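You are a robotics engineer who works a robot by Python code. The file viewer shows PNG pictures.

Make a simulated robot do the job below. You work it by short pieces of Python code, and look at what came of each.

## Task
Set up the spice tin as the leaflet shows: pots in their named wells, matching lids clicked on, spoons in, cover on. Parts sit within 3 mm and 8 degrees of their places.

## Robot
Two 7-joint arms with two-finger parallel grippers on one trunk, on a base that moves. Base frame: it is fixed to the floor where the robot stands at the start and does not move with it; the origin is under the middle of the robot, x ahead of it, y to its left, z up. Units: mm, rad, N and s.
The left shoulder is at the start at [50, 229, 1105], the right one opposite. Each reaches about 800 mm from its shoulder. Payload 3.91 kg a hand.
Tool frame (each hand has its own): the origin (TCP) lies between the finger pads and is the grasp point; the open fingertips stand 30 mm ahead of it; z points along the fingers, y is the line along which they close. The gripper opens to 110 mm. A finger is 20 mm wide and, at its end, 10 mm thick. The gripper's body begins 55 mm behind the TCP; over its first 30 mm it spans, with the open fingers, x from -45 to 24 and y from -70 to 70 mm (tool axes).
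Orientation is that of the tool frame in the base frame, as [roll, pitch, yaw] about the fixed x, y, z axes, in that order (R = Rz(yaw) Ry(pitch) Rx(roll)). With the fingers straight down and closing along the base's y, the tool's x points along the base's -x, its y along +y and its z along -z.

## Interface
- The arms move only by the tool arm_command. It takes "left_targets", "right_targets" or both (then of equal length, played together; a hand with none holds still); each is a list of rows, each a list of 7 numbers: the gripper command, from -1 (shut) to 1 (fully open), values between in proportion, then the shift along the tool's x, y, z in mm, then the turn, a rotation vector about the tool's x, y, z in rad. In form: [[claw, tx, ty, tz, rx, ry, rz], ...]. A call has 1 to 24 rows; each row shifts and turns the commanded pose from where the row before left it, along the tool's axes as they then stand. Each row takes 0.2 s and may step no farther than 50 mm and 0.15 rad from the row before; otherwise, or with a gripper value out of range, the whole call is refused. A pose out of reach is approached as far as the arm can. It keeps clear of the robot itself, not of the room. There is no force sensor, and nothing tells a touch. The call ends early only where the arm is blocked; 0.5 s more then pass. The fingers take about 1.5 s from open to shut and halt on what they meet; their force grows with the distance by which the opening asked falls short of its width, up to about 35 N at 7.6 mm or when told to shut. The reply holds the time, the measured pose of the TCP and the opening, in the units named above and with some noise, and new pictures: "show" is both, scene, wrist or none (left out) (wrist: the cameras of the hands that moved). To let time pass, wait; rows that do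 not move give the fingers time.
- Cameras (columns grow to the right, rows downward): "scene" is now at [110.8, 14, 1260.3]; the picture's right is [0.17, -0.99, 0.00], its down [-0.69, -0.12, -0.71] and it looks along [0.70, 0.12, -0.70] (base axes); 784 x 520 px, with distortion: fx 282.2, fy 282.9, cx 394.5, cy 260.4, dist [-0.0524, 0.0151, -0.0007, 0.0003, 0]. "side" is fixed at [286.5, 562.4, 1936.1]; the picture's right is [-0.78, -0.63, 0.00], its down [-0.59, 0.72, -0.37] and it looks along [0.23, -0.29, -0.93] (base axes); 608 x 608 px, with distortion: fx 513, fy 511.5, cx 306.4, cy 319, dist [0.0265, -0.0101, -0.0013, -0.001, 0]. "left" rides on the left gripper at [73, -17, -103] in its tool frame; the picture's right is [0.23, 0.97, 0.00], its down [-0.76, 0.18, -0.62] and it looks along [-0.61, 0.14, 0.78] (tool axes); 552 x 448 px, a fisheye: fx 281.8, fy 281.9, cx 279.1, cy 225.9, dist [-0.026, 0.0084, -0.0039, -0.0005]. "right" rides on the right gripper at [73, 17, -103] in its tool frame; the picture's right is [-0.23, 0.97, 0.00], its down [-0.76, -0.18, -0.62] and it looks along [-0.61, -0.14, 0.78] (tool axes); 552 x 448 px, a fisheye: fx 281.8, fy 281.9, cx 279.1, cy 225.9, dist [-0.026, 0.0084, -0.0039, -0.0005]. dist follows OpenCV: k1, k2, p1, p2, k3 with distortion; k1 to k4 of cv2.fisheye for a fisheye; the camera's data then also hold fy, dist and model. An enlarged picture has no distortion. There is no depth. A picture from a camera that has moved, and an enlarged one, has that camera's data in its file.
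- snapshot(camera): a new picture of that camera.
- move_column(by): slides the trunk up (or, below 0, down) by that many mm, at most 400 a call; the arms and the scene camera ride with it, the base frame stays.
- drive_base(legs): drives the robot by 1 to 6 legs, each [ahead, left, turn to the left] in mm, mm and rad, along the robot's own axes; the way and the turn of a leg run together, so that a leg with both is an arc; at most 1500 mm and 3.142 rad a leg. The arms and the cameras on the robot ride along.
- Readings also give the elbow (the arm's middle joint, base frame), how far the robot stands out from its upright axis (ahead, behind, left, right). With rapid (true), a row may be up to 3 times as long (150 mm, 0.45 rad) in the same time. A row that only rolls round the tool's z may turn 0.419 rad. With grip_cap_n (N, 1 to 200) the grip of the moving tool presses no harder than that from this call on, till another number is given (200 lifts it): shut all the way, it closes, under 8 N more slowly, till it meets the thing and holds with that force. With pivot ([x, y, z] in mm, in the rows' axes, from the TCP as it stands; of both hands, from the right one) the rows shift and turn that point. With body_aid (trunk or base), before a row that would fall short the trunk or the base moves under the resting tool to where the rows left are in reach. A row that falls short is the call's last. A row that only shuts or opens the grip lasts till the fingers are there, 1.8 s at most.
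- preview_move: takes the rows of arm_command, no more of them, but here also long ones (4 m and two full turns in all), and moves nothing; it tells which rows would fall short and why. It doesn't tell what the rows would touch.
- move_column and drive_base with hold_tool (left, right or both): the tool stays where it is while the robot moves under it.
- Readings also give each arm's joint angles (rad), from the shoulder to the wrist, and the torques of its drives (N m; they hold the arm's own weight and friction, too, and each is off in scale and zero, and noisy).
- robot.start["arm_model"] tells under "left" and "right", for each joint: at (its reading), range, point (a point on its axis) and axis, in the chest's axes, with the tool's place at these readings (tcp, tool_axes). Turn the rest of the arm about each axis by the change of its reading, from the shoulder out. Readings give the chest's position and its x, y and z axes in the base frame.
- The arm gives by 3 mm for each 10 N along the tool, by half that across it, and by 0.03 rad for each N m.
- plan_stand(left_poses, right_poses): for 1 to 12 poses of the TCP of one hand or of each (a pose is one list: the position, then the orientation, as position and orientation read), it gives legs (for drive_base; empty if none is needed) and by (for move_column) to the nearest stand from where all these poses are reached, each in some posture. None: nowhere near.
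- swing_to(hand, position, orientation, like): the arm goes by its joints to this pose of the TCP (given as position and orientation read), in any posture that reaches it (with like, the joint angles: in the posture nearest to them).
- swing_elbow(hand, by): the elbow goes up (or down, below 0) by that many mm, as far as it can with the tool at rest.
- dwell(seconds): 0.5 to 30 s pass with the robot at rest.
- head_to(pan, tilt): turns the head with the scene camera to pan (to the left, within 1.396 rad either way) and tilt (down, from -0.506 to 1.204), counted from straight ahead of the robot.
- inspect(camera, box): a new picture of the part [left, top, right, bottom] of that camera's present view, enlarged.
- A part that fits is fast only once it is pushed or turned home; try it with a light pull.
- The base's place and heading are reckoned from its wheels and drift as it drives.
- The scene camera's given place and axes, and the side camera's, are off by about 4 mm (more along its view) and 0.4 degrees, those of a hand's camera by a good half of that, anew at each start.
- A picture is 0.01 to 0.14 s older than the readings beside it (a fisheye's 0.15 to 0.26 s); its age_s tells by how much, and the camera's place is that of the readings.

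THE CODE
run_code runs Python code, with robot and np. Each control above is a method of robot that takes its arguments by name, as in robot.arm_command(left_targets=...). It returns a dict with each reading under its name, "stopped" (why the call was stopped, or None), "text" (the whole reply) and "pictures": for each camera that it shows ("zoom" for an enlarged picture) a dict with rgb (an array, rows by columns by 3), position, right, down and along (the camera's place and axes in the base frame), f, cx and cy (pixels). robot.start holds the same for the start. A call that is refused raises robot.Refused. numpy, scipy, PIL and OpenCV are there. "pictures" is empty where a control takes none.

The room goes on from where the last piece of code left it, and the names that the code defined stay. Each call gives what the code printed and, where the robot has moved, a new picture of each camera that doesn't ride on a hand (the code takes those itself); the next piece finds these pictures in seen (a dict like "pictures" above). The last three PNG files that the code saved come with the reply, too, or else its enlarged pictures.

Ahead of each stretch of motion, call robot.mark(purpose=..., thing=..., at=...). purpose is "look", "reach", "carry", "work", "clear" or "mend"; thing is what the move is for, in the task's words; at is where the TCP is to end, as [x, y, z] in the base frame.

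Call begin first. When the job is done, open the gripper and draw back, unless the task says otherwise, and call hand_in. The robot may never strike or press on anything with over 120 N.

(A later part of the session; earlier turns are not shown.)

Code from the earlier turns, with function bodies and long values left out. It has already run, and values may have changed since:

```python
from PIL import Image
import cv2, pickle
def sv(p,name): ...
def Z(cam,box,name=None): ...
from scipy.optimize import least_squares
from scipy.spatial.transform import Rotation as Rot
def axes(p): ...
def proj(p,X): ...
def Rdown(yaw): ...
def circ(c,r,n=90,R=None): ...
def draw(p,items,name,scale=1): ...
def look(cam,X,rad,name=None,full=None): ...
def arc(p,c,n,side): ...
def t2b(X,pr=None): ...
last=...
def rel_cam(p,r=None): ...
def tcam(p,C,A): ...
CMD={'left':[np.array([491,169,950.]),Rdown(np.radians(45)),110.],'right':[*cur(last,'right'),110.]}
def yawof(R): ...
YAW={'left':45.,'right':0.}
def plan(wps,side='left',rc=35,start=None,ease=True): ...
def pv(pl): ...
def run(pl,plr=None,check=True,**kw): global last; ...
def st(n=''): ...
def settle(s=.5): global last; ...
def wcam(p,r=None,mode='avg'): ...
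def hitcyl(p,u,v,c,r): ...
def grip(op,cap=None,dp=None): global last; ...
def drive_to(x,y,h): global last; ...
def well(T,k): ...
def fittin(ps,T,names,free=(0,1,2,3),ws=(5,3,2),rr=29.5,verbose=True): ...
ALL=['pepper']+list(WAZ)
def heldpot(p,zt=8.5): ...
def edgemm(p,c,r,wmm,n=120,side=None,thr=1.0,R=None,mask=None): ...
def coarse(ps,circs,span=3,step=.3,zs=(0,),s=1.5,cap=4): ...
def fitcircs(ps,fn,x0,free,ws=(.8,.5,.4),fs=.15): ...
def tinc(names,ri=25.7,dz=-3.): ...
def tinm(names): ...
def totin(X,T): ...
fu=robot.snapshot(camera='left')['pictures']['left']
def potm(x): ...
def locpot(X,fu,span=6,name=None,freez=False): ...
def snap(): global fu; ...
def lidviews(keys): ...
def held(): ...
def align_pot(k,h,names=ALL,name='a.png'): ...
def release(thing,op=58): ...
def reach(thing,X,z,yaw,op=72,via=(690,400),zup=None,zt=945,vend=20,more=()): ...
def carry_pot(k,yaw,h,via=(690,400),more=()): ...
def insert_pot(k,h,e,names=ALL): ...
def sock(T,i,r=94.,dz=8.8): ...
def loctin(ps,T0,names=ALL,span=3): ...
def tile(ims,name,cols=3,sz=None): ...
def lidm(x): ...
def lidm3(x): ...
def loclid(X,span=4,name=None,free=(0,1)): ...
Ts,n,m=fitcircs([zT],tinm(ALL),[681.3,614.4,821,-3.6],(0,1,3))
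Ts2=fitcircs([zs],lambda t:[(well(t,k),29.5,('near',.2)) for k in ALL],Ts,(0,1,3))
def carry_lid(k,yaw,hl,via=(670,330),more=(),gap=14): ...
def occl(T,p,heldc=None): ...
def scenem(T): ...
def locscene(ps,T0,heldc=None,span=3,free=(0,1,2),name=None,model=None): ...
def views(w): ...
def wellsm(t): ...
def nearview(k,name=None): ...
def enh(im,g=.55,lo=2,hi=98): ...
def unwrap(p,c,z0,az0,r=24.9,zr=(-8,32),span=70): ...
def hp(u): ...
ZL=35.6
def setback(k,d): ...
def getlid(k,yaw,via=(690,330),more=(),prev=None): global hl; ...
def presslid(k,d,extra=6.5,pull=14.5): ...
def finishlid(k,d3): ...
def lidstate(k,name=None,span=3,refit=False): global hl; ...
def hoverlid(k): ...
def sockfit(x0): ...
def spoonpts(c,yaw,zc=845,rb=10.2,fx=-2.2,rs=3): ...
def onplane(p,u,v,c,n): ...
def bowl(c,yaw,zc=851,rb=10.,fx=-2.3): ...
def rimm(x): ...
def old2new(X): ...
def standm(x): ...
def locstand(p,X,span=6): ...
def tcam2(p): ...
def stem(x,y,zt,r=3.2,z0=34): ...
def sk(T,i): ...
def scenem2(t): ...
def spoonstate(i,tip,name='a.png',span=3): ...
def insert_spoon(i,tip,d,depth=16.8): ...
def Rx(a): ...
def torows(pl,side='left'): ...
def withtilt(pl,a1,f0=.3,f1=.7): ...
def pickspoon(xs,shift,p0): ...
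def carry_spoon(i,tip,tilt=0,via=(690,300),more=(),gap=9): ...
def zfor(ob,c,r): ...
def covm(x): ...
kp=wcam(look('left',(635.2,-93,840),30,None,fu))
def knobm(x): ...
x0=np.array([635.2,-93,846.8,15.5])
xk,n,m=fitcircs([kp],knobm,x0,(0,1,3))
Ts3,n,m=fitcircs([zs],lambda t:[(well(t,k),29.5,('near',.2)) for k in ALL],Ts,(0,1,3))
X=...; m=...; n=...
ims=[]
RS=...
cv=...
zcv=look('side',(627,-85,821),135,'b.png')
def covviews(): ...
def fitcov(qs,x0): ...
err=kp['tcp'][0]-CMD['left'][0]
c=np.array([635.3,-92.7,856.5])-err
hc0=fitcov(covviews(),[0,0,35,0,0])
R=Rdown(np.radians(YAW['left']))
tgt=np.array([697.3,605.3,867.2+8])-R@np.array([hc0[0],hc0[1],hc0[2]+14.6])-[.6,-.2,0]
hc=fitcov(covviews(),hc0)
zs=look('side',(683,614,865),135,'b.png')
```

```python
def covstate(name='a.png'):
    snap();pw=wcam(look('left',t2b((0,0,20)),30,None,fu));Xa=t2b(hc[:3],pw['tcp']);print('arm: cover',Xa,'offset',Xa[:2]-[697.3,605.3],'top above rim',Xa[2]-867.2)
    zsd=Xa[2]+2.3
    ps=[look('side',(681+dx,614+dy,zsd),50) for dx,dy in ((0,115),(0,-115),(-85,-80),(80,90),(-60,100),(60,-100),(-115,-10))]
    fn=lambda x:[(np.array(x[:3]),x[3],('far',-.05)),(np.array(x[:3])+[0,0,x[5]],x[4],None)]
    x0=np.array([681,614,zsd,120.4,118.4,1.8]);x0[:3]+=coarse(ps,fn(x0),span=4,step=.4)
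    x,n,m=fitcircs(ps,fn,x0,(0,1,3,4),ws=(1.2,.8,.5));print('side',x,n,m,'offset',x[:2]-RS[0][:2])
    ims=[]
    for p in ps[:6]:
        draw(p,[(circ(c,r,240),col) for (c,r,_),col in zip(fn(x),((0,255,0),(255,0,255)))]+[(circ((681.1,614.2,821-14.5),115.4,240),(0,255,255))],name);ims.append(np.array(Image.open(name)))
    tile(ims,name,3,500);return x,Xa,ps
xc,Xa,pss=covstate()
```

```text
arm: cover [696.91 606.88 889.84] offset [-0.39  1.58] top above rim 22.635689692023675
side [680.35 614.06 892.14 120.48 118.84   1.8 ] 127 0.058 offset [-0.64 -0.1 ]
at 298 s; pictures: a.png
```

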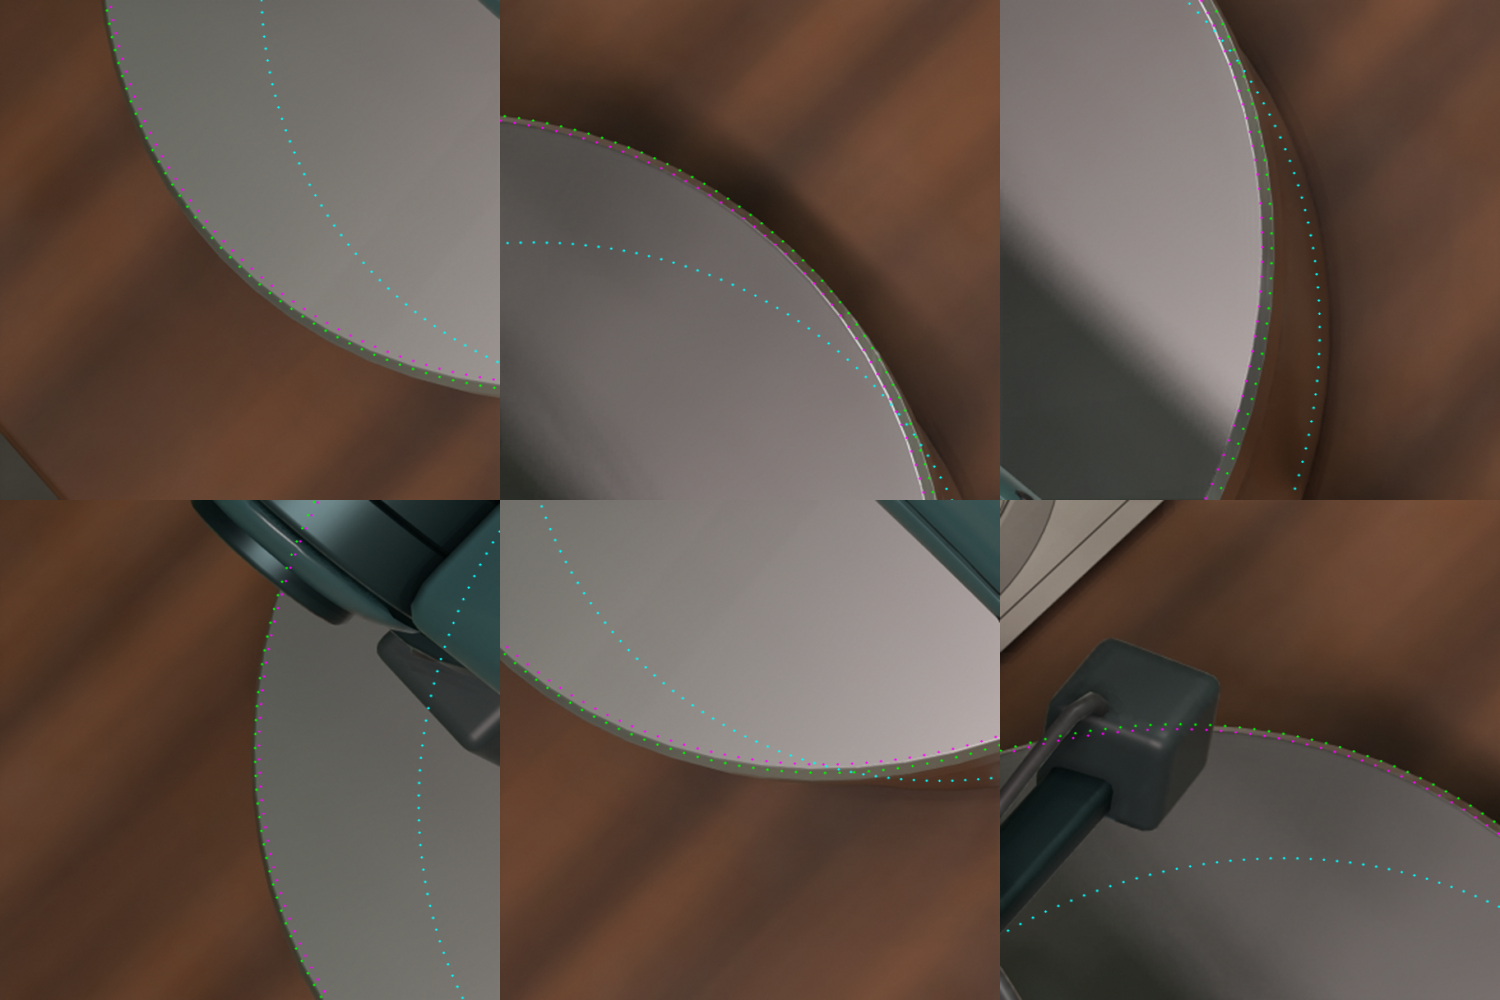

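```python
def covfit(ps,zsd,name='a.png'):
    out=[]
    for r0 in (118.,118.5,119,119.5):
        fn=lambda x:[(np.array(x[:3]),x[3],None)]
        x0=np.array([680.5,615,zsd+.5,r0]);x0[:3]+=coarse(ps,fn(x0),span=3,step=.25,s=1.2,cap=6)
        x,n,m=fitcircs(ps,fn,x0,(0,1,3),ws=(.7,.5,.4));print(x,n,m,x[:2]-RS[0][:2]);out.append((n,x))
    x=max(out,key=lambda a:a[0])[1];ims=[]
    for p in ps[:6]:
        draw(p,[(circ(x[:3],x[3],240),(255,0,255))],name);ims.append(np.array(Image.open(name)))
    tile(ims,name,3,500);return x
xc=covfit(pss,Xa[2]+2.3)
# radial profile all round
def polar(ps,c,z,rr=(114,126)):
    az=np.radians(np.arange(0,360,.25));r_=np.linspace(rr[1],rr[0],240);out=np.zeros((240,len(az),3),np.uint8)
    X=np.stack([c[0]+r_[:,None]*np.cos(az),c[1]+r_[:,None]*np.sin(az),np.full((240,len(az)),z)],-1)
    for p in ps:
        uv=proj(p,X.reshape(-1,3)).reshape(240,-1,2).astype(np.float32);m=(uv>1).all(2)&(uv<605).all(2)
        out[m]=cv2.remap(p['rgb'],uv[...,0],uv[...,1],cv2.INTER_LINEAR)[m]
    return out
po=enh(polar(pss,xc[:2],xc[2]),.8);po[::40,::8]=(0,255,0);Image.fromarray(po).save('b.png')
```

```text
[681.12 615.96 892.64 118.34] 60 0.069 [0.13 1.79]
[679.28 617.   892.64 119.  ] 72 0.132 [-1.7   2.84]
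[680.85 615.02 892.64 119.21] 122 0.081 [-0.13  0.85]
[680.96 614.7  892.64 119.51] 118 0.061 [-0.03  0.53]
at 298 s; pictures: a.png, b.png
```

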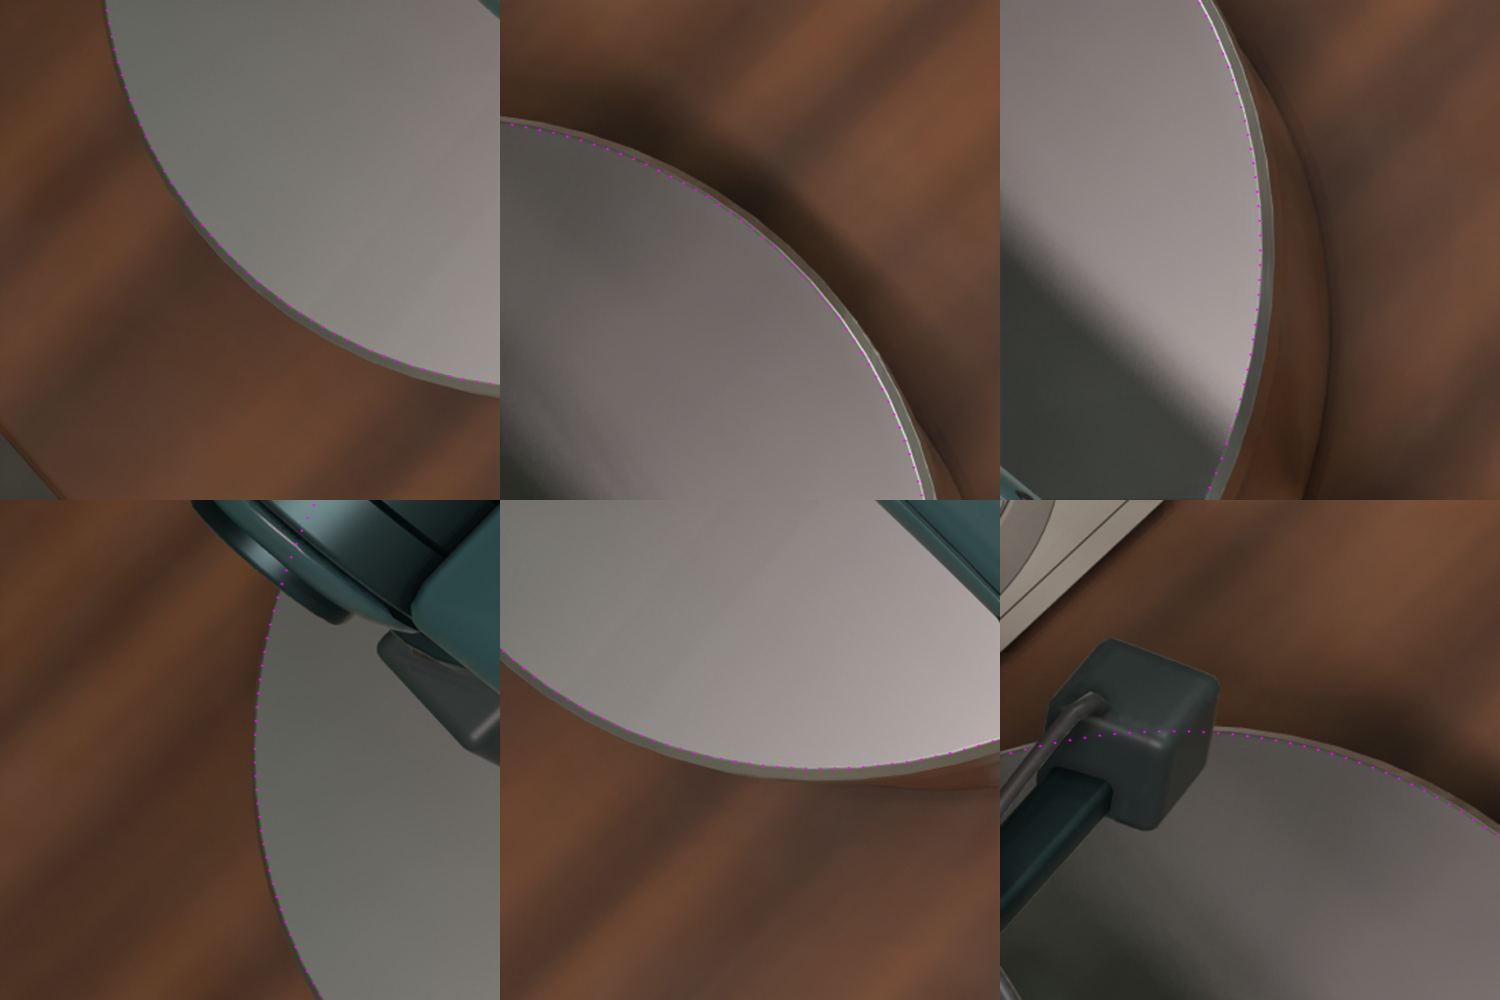

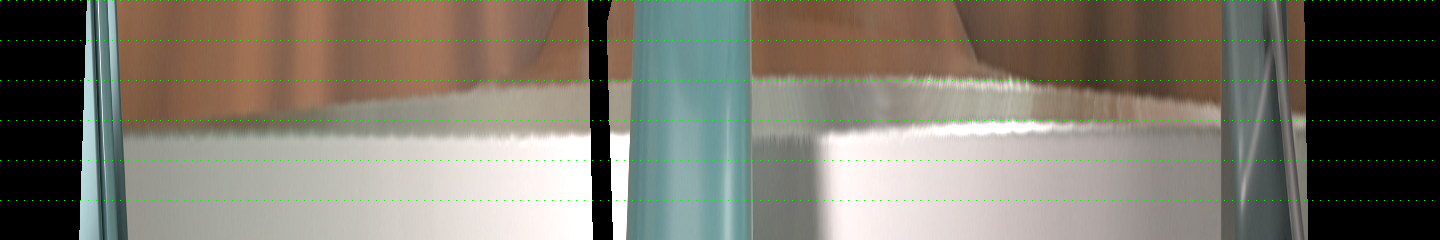

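```python
c=CMD['left'][0]+[.2,-.9,0];z0=c[2]
run(plan([dict(p=(c[0],c[1],z0-4),v=3,rc=1),dict(p=(c[0],c[1],z0-19.5),v=3.5)]));settle()
print(last['left_joint torques']);hc1=fitcov(covviews(),hc)
pw=wcam(look('left',t2b((0,0,20)),30,None,fu));Xa=t2b(hc1[:3],pw['tcp']);print('top above rim',Xa[2]-867.2,Xa[:2]-[697.3,605.3])
if Xa[2]-867.2<6:
    robot.mark(purpose='work',thing='cover',at=[float(c[0]),float(c[1]),float(z0-20)])
    run(plan([dict(p=(c[0],c[1],z0-28),v=2.5)]));settle()
    print(last['left_joint torques']);hc2=fitcov(covviews(),hc)
    pw=wcam(look('left',t2b((0,0,20)),30,None,fu));Xa=t2b(hc2[:3],pw['tcp']);print('top above rim',Xa[2]-867.2,Xa[:2]-[697.3,605.3])
pss2=[look('side',(681+dx,614+dy,Xa[2]+2.3),50) for dx,dy in ((0,115),(0,-115),(-85,-80),(80,90),(-60,100),(60,-100),(-115,-10))]
fn=lambda x:[(np.array(x[:3]),119.35,None)]
x0=np.array([681,614.2,Xa[2]+2.8]);x0+=coarse(pss2,fn(x0),span=2,step=.25,s=1.2,cap=6);xp,n,m=fitcircs(pss2,fn,x0,(0,1),ws=(.7,.5,.4));print(xp,n,m,xp[:2]-RS[0][:2])
zs=look('side',(683,614,865),135,'b.png')
```

```text
rows 6 t 299.4 pos [695.9 604.2 904.4] err [-0.69 -0.17 -0.44] rot [-4.6  4.  -0.8] op 31.2 q [ 1.63  2.25 -1.6   1.5  -1.61  1.59 -1.63] el [ 396.  592. 1091.] chest [152.1, 155.4, 1102.5]
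[-2.44, -1.59, 7.0, 0.21, 0.06, -0.05, 0.0]
cover in tool [-0.45 -0.77 34.41] tilt mrad [-4.78  1.79] 300 0.118
top above rim 3.538484415701646 [-0.75 -0.23]
rows 4 t 300.9 pos [697.3 604.3 902.3] err [ 0.71 -0.07  5.96] rot [-2.6  5.   2.2] op 31.2 q [ 1.66  2.25 -1.61  1.49 -1.62  1.6  -1.63] el [ 398.  590. 1083.] chest [151.1, 154.8, 1101.4]
[-2.76, -0.99, 2.51, 0.26, 0.11, 0.04, -0.01]
cover in tool [-0.38 -0.73 34.42] tilt mrad [-5.24  0.41] 281 0.1
top above rim 0.601566684693239 [ 0.18 -1.96]
[681.49 613.07 870.6 ] 117 0.099 [ 0.51 -1.09]
at 301 s; pictures: scene, side, b.png
```

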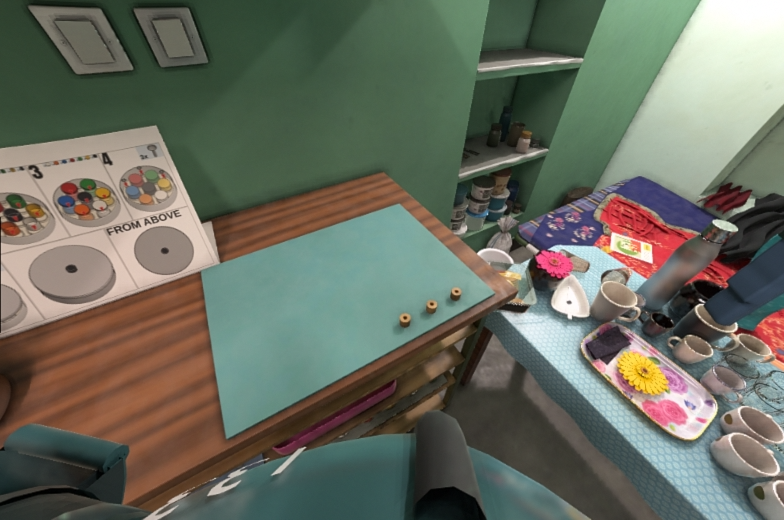

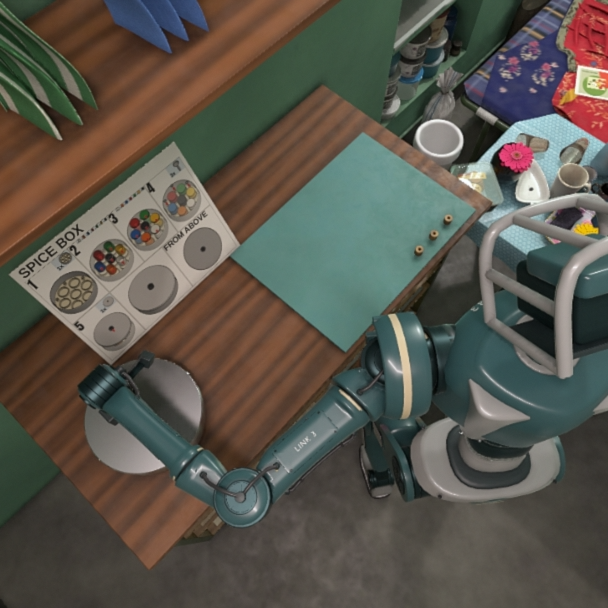

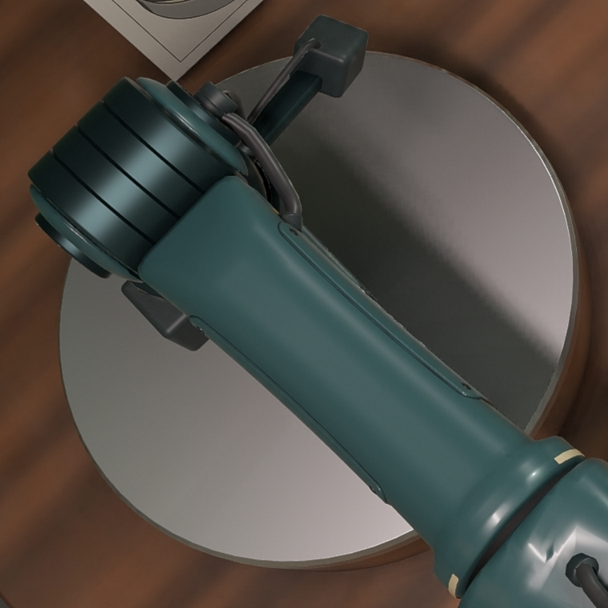

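```python
import inspect as _i
print(CMD['left'], YAW)
look('side',(683,614,865),135,'b.png')
```

```text
[array([696.59, 604.37, 896.34]), array([[-0.07, -1.  , -0.  ],
       [-1.  ,  0.07,  0.  ],
       [ 0.  ,  0.  , -1.  ]]), np.float64(0.0)] {'left': np.float64(85.7), 'right': np.float64(-44.404229122638796)}
at 301 s; pictures: b.png
```

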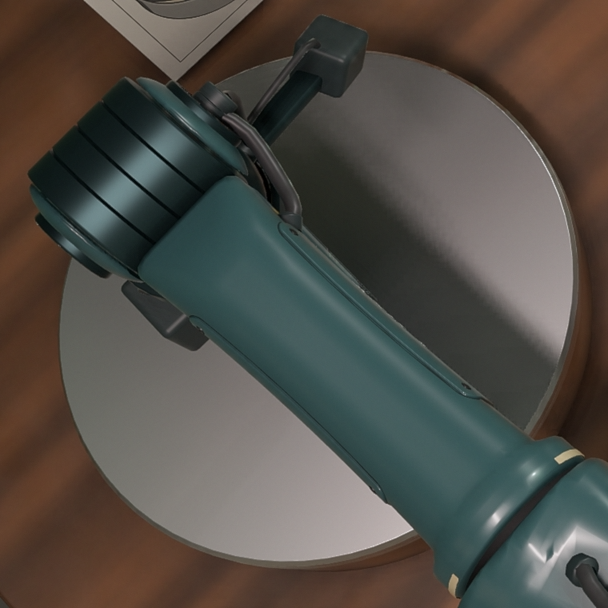

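```python
s=robot.snapshot(camera='side')['pictures']['side']
sc=robot.snapshot(camera='scene')['pictures']['scene']
from PIL import Image
Image.fromarray(s['rgb']).save('a.png');Image.fromarray(sc['rgb']).save('b.png')
l=robot.snapshot(camera='left')['pictures']['left'];Image.fromarray(l['rgb']).save('c.png')
print(last['text'])
```

```text
clock: 301.4
left_position: [697.3, 604.2, 902.3]
left_orientation: [3.139, -0.005, -1.648]
left_opening: 31.2
left_joint angles: [1.655, 2.248, -1.609, 1.491, -1.621, 1.597, -1.63]
left_joint torques: [-2.76, -0.99, 2.51, 0.26, 0.11, 0.04, -0.01]
left_elbow: [397.6, 589.8, 1082.9]
right_position: [155.6, -256.5, 1099.3]
right_orientation: [3.14, 0.0, 2.367]
right_opening: 109.7
right_joint angles: [2.009, 1.264, -1.316, 2.204, -1.025, 2.009, -2.058]
right_joint torques: [6.72, -4.1, 4.06, -4.11, 0.04, 0.08, -0.02]
right_elbow: [-102.2, -317.3, 1155.3]
trunk travel left (down, up): [-323.0, 180.0]
robot x, y, heading: [153.2, 158.2, -0.771]
stands out: [336.0, 295.0, 757.0, 584.0]
chest position: [151.0, 154.8, 1101.3]
chest axes: [[0.7159, -0.6982, 0.0001], [0.6982, 0.7159, 0.0011], [-0.0008, -0.0008, 1.0]]
head pan, tilt: [0.169, 0.775]
at 301 s; pictures: a.png, b.png, c.png
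```

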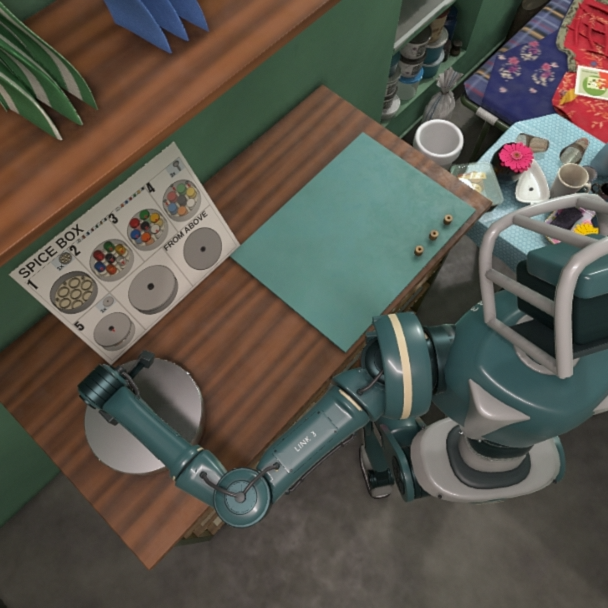

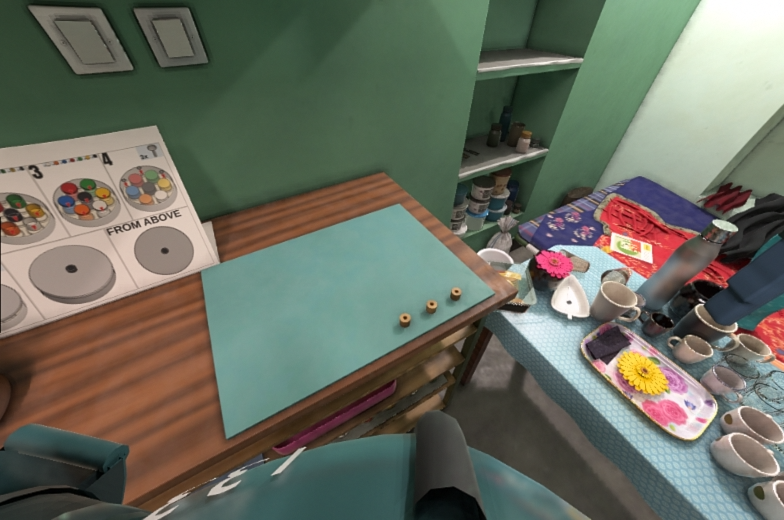

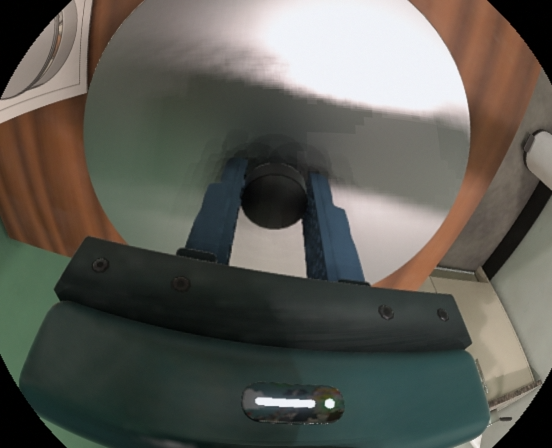

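```python
z=Z('side',[60,230,200,370],'a.png');z=Z('side',[120,180,250,310],'b.png')
```

```text
at 301 s; pictures: a.png, b.png
```

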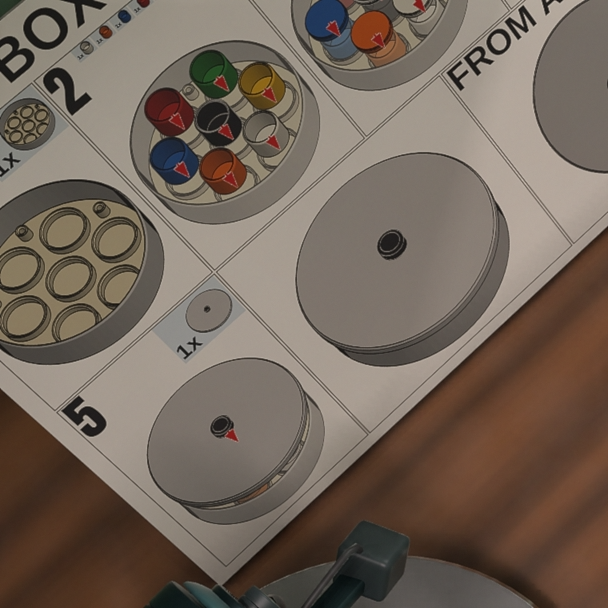

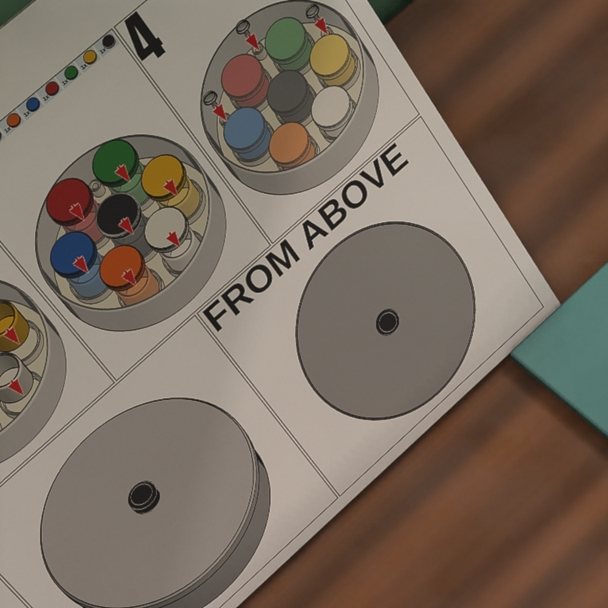

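```python
robot.mark(purpose='clear',thing='cover',at=[600.,430.,1000.])
grip(58,dp=np.array([0.3,0.5,5.5]))
c=CMD['left'][0].copy()
pl=plan([dict(p=[c[0],c[1],975.],op=90,v=30,rc=30),dict(p=[600.,430.,1000.],op=110)])
run(pl)
print(last['text'])
look('side',(683,614,865),145,'b.png')
```

```text
rows  t 302.3 pos [697.4 605.8 900.7] err [ 0.51  0.93 -1.14] rot [-2.6  5.   2.2] op 58.5 q [ 1.65  2.25 -1.61  1.5  -1.62  1.59 -1.63] el [ 398.  594. 1084.] chest [152.8, 155.7, 1102.3]
rows 8 t 304.4 pos [ 600.8  431.4 1000.3] err [0.8 1.4 0.3] rot [-1.6 -5.   4.2] op 108.3 q [ 1.5   2.38 -1.22  2.23 -1.35  1.77 -0.99] el [ 358.  594. 1125.] chest [151.3, 155.0, 1104.7]
clock: 304.4
left_position: [600.8, 431.4, 1000.3]
left_orientation: [3.14, 0.005, -1.65]
left_opening: 108.3
left_joint angles: [1.497, 2.381, -1.223, 2.231, -1.346, 1.773, -0.991]
left_joint torques: [-1.83, 1.15, 4.94, -1.48, 0.1, -0.14, -0.03]
left_elbow: [358.5, 593.5, 1125.2]
right_position: [156.7, -254.3, 1100.9]
right_orientation: [3.141, 0.0, 2.367]
right_opening: 109.7
right_joint angles: [2.005, 1.267, -1.318, 2.21, -1.028, 2.004, -2.059]
right_joint torques: [7.36, -4.05, 3.73, -3.63, 0.05, 0.03, -0.08]
right_elbow: [-107.2, -321.7, 1154.3]
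left joints allow a turn about the tool's z of: [1.92, -4.014]
trunk travel left (down, up): [-323.0, 180.0]
robot x, y, heading: [153.2, 158.2, -0.771]
stands out: [336.0, 295.0, 565.0, 584.0]
chest position: [151.3, 155.0, 1104.7]
chest axes: [[0.7159, -0.6982, 0.0], [0.6982, 0.7159, 0.0], [0.0, 0.0, 1.0]]
head pan, tilt: [0.169, 0.775]
at 304 s; pictures: scene, side, b.png
```

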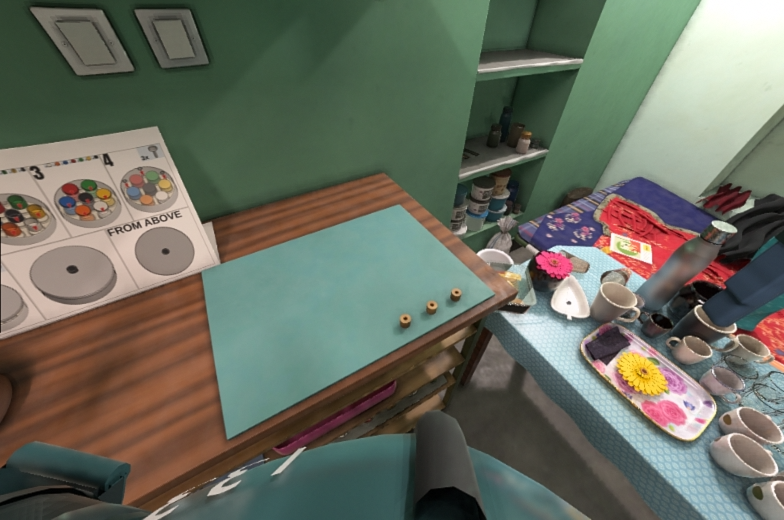

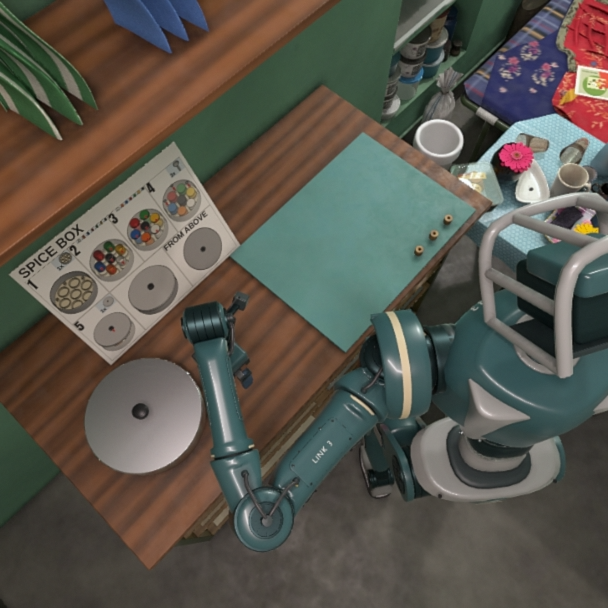

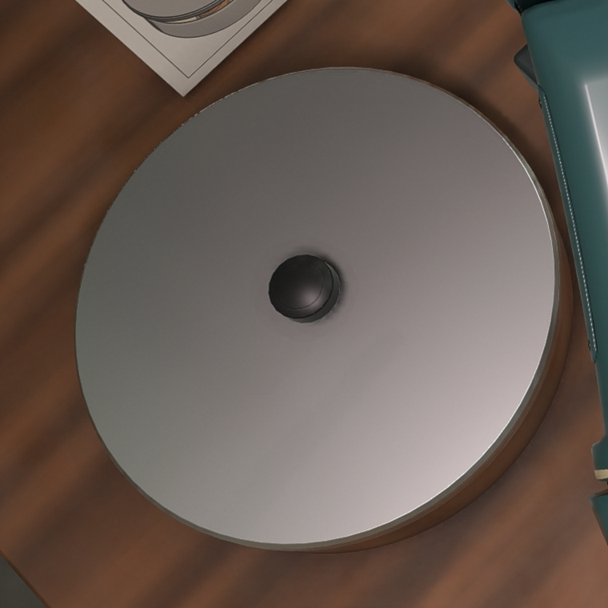

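```python
print(RS)
l=robot.snapshot(camera='left')['pictures']['left'];Image.fromarray(l['rgb']).save('c.png')
```

```text
(array([680.99, 614.17, 869.5 , 115.42, 114.13]), 93, 0.084)
at 304 s; pictures: c.png
```

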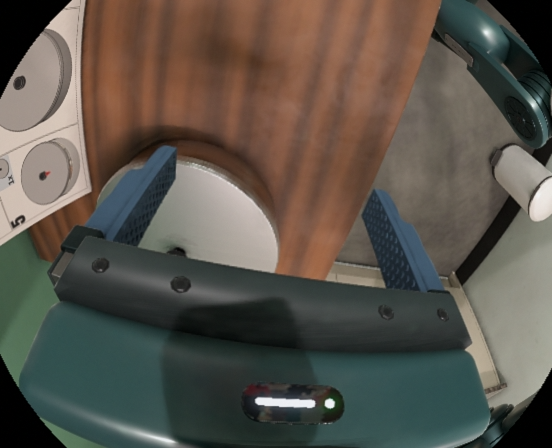

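```python
c0=np.array([680.99,614.17,871.])
ps=[look('side',c0+np.array([100*np.cos(a),100*np.sin(a),0]),62,None) for a in np.radians(np.arange(0,360,45))]
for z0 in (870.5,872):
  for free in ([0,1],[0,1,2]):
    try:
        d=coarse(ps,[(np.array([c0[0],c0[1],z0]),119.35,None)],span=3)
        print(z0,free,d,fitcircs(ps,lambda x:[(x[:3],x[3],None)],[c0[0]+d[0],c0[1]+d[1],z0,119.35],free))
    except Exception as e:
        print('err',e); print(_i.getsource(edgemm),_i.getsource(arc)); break
q=Z('left',[120,120,300,290],'c.png')
```

```text
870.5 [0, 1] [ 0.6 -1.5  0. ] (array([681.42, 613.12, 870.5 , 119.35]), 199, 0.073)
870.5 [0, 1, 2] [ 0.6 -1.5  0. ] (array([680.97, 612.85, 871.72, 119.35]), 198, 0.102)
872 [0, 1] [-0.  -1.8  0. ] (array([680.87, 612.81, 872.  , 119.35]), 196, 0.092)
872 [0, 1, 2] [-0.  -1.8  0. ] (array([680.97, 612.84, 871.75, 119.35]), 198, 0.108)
at 304 s; pictures: c.png
```

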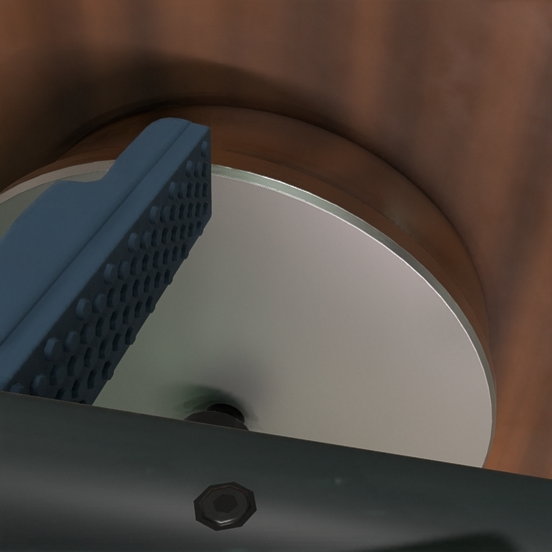

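Request:
hand_in()

```text
Handed in.
```

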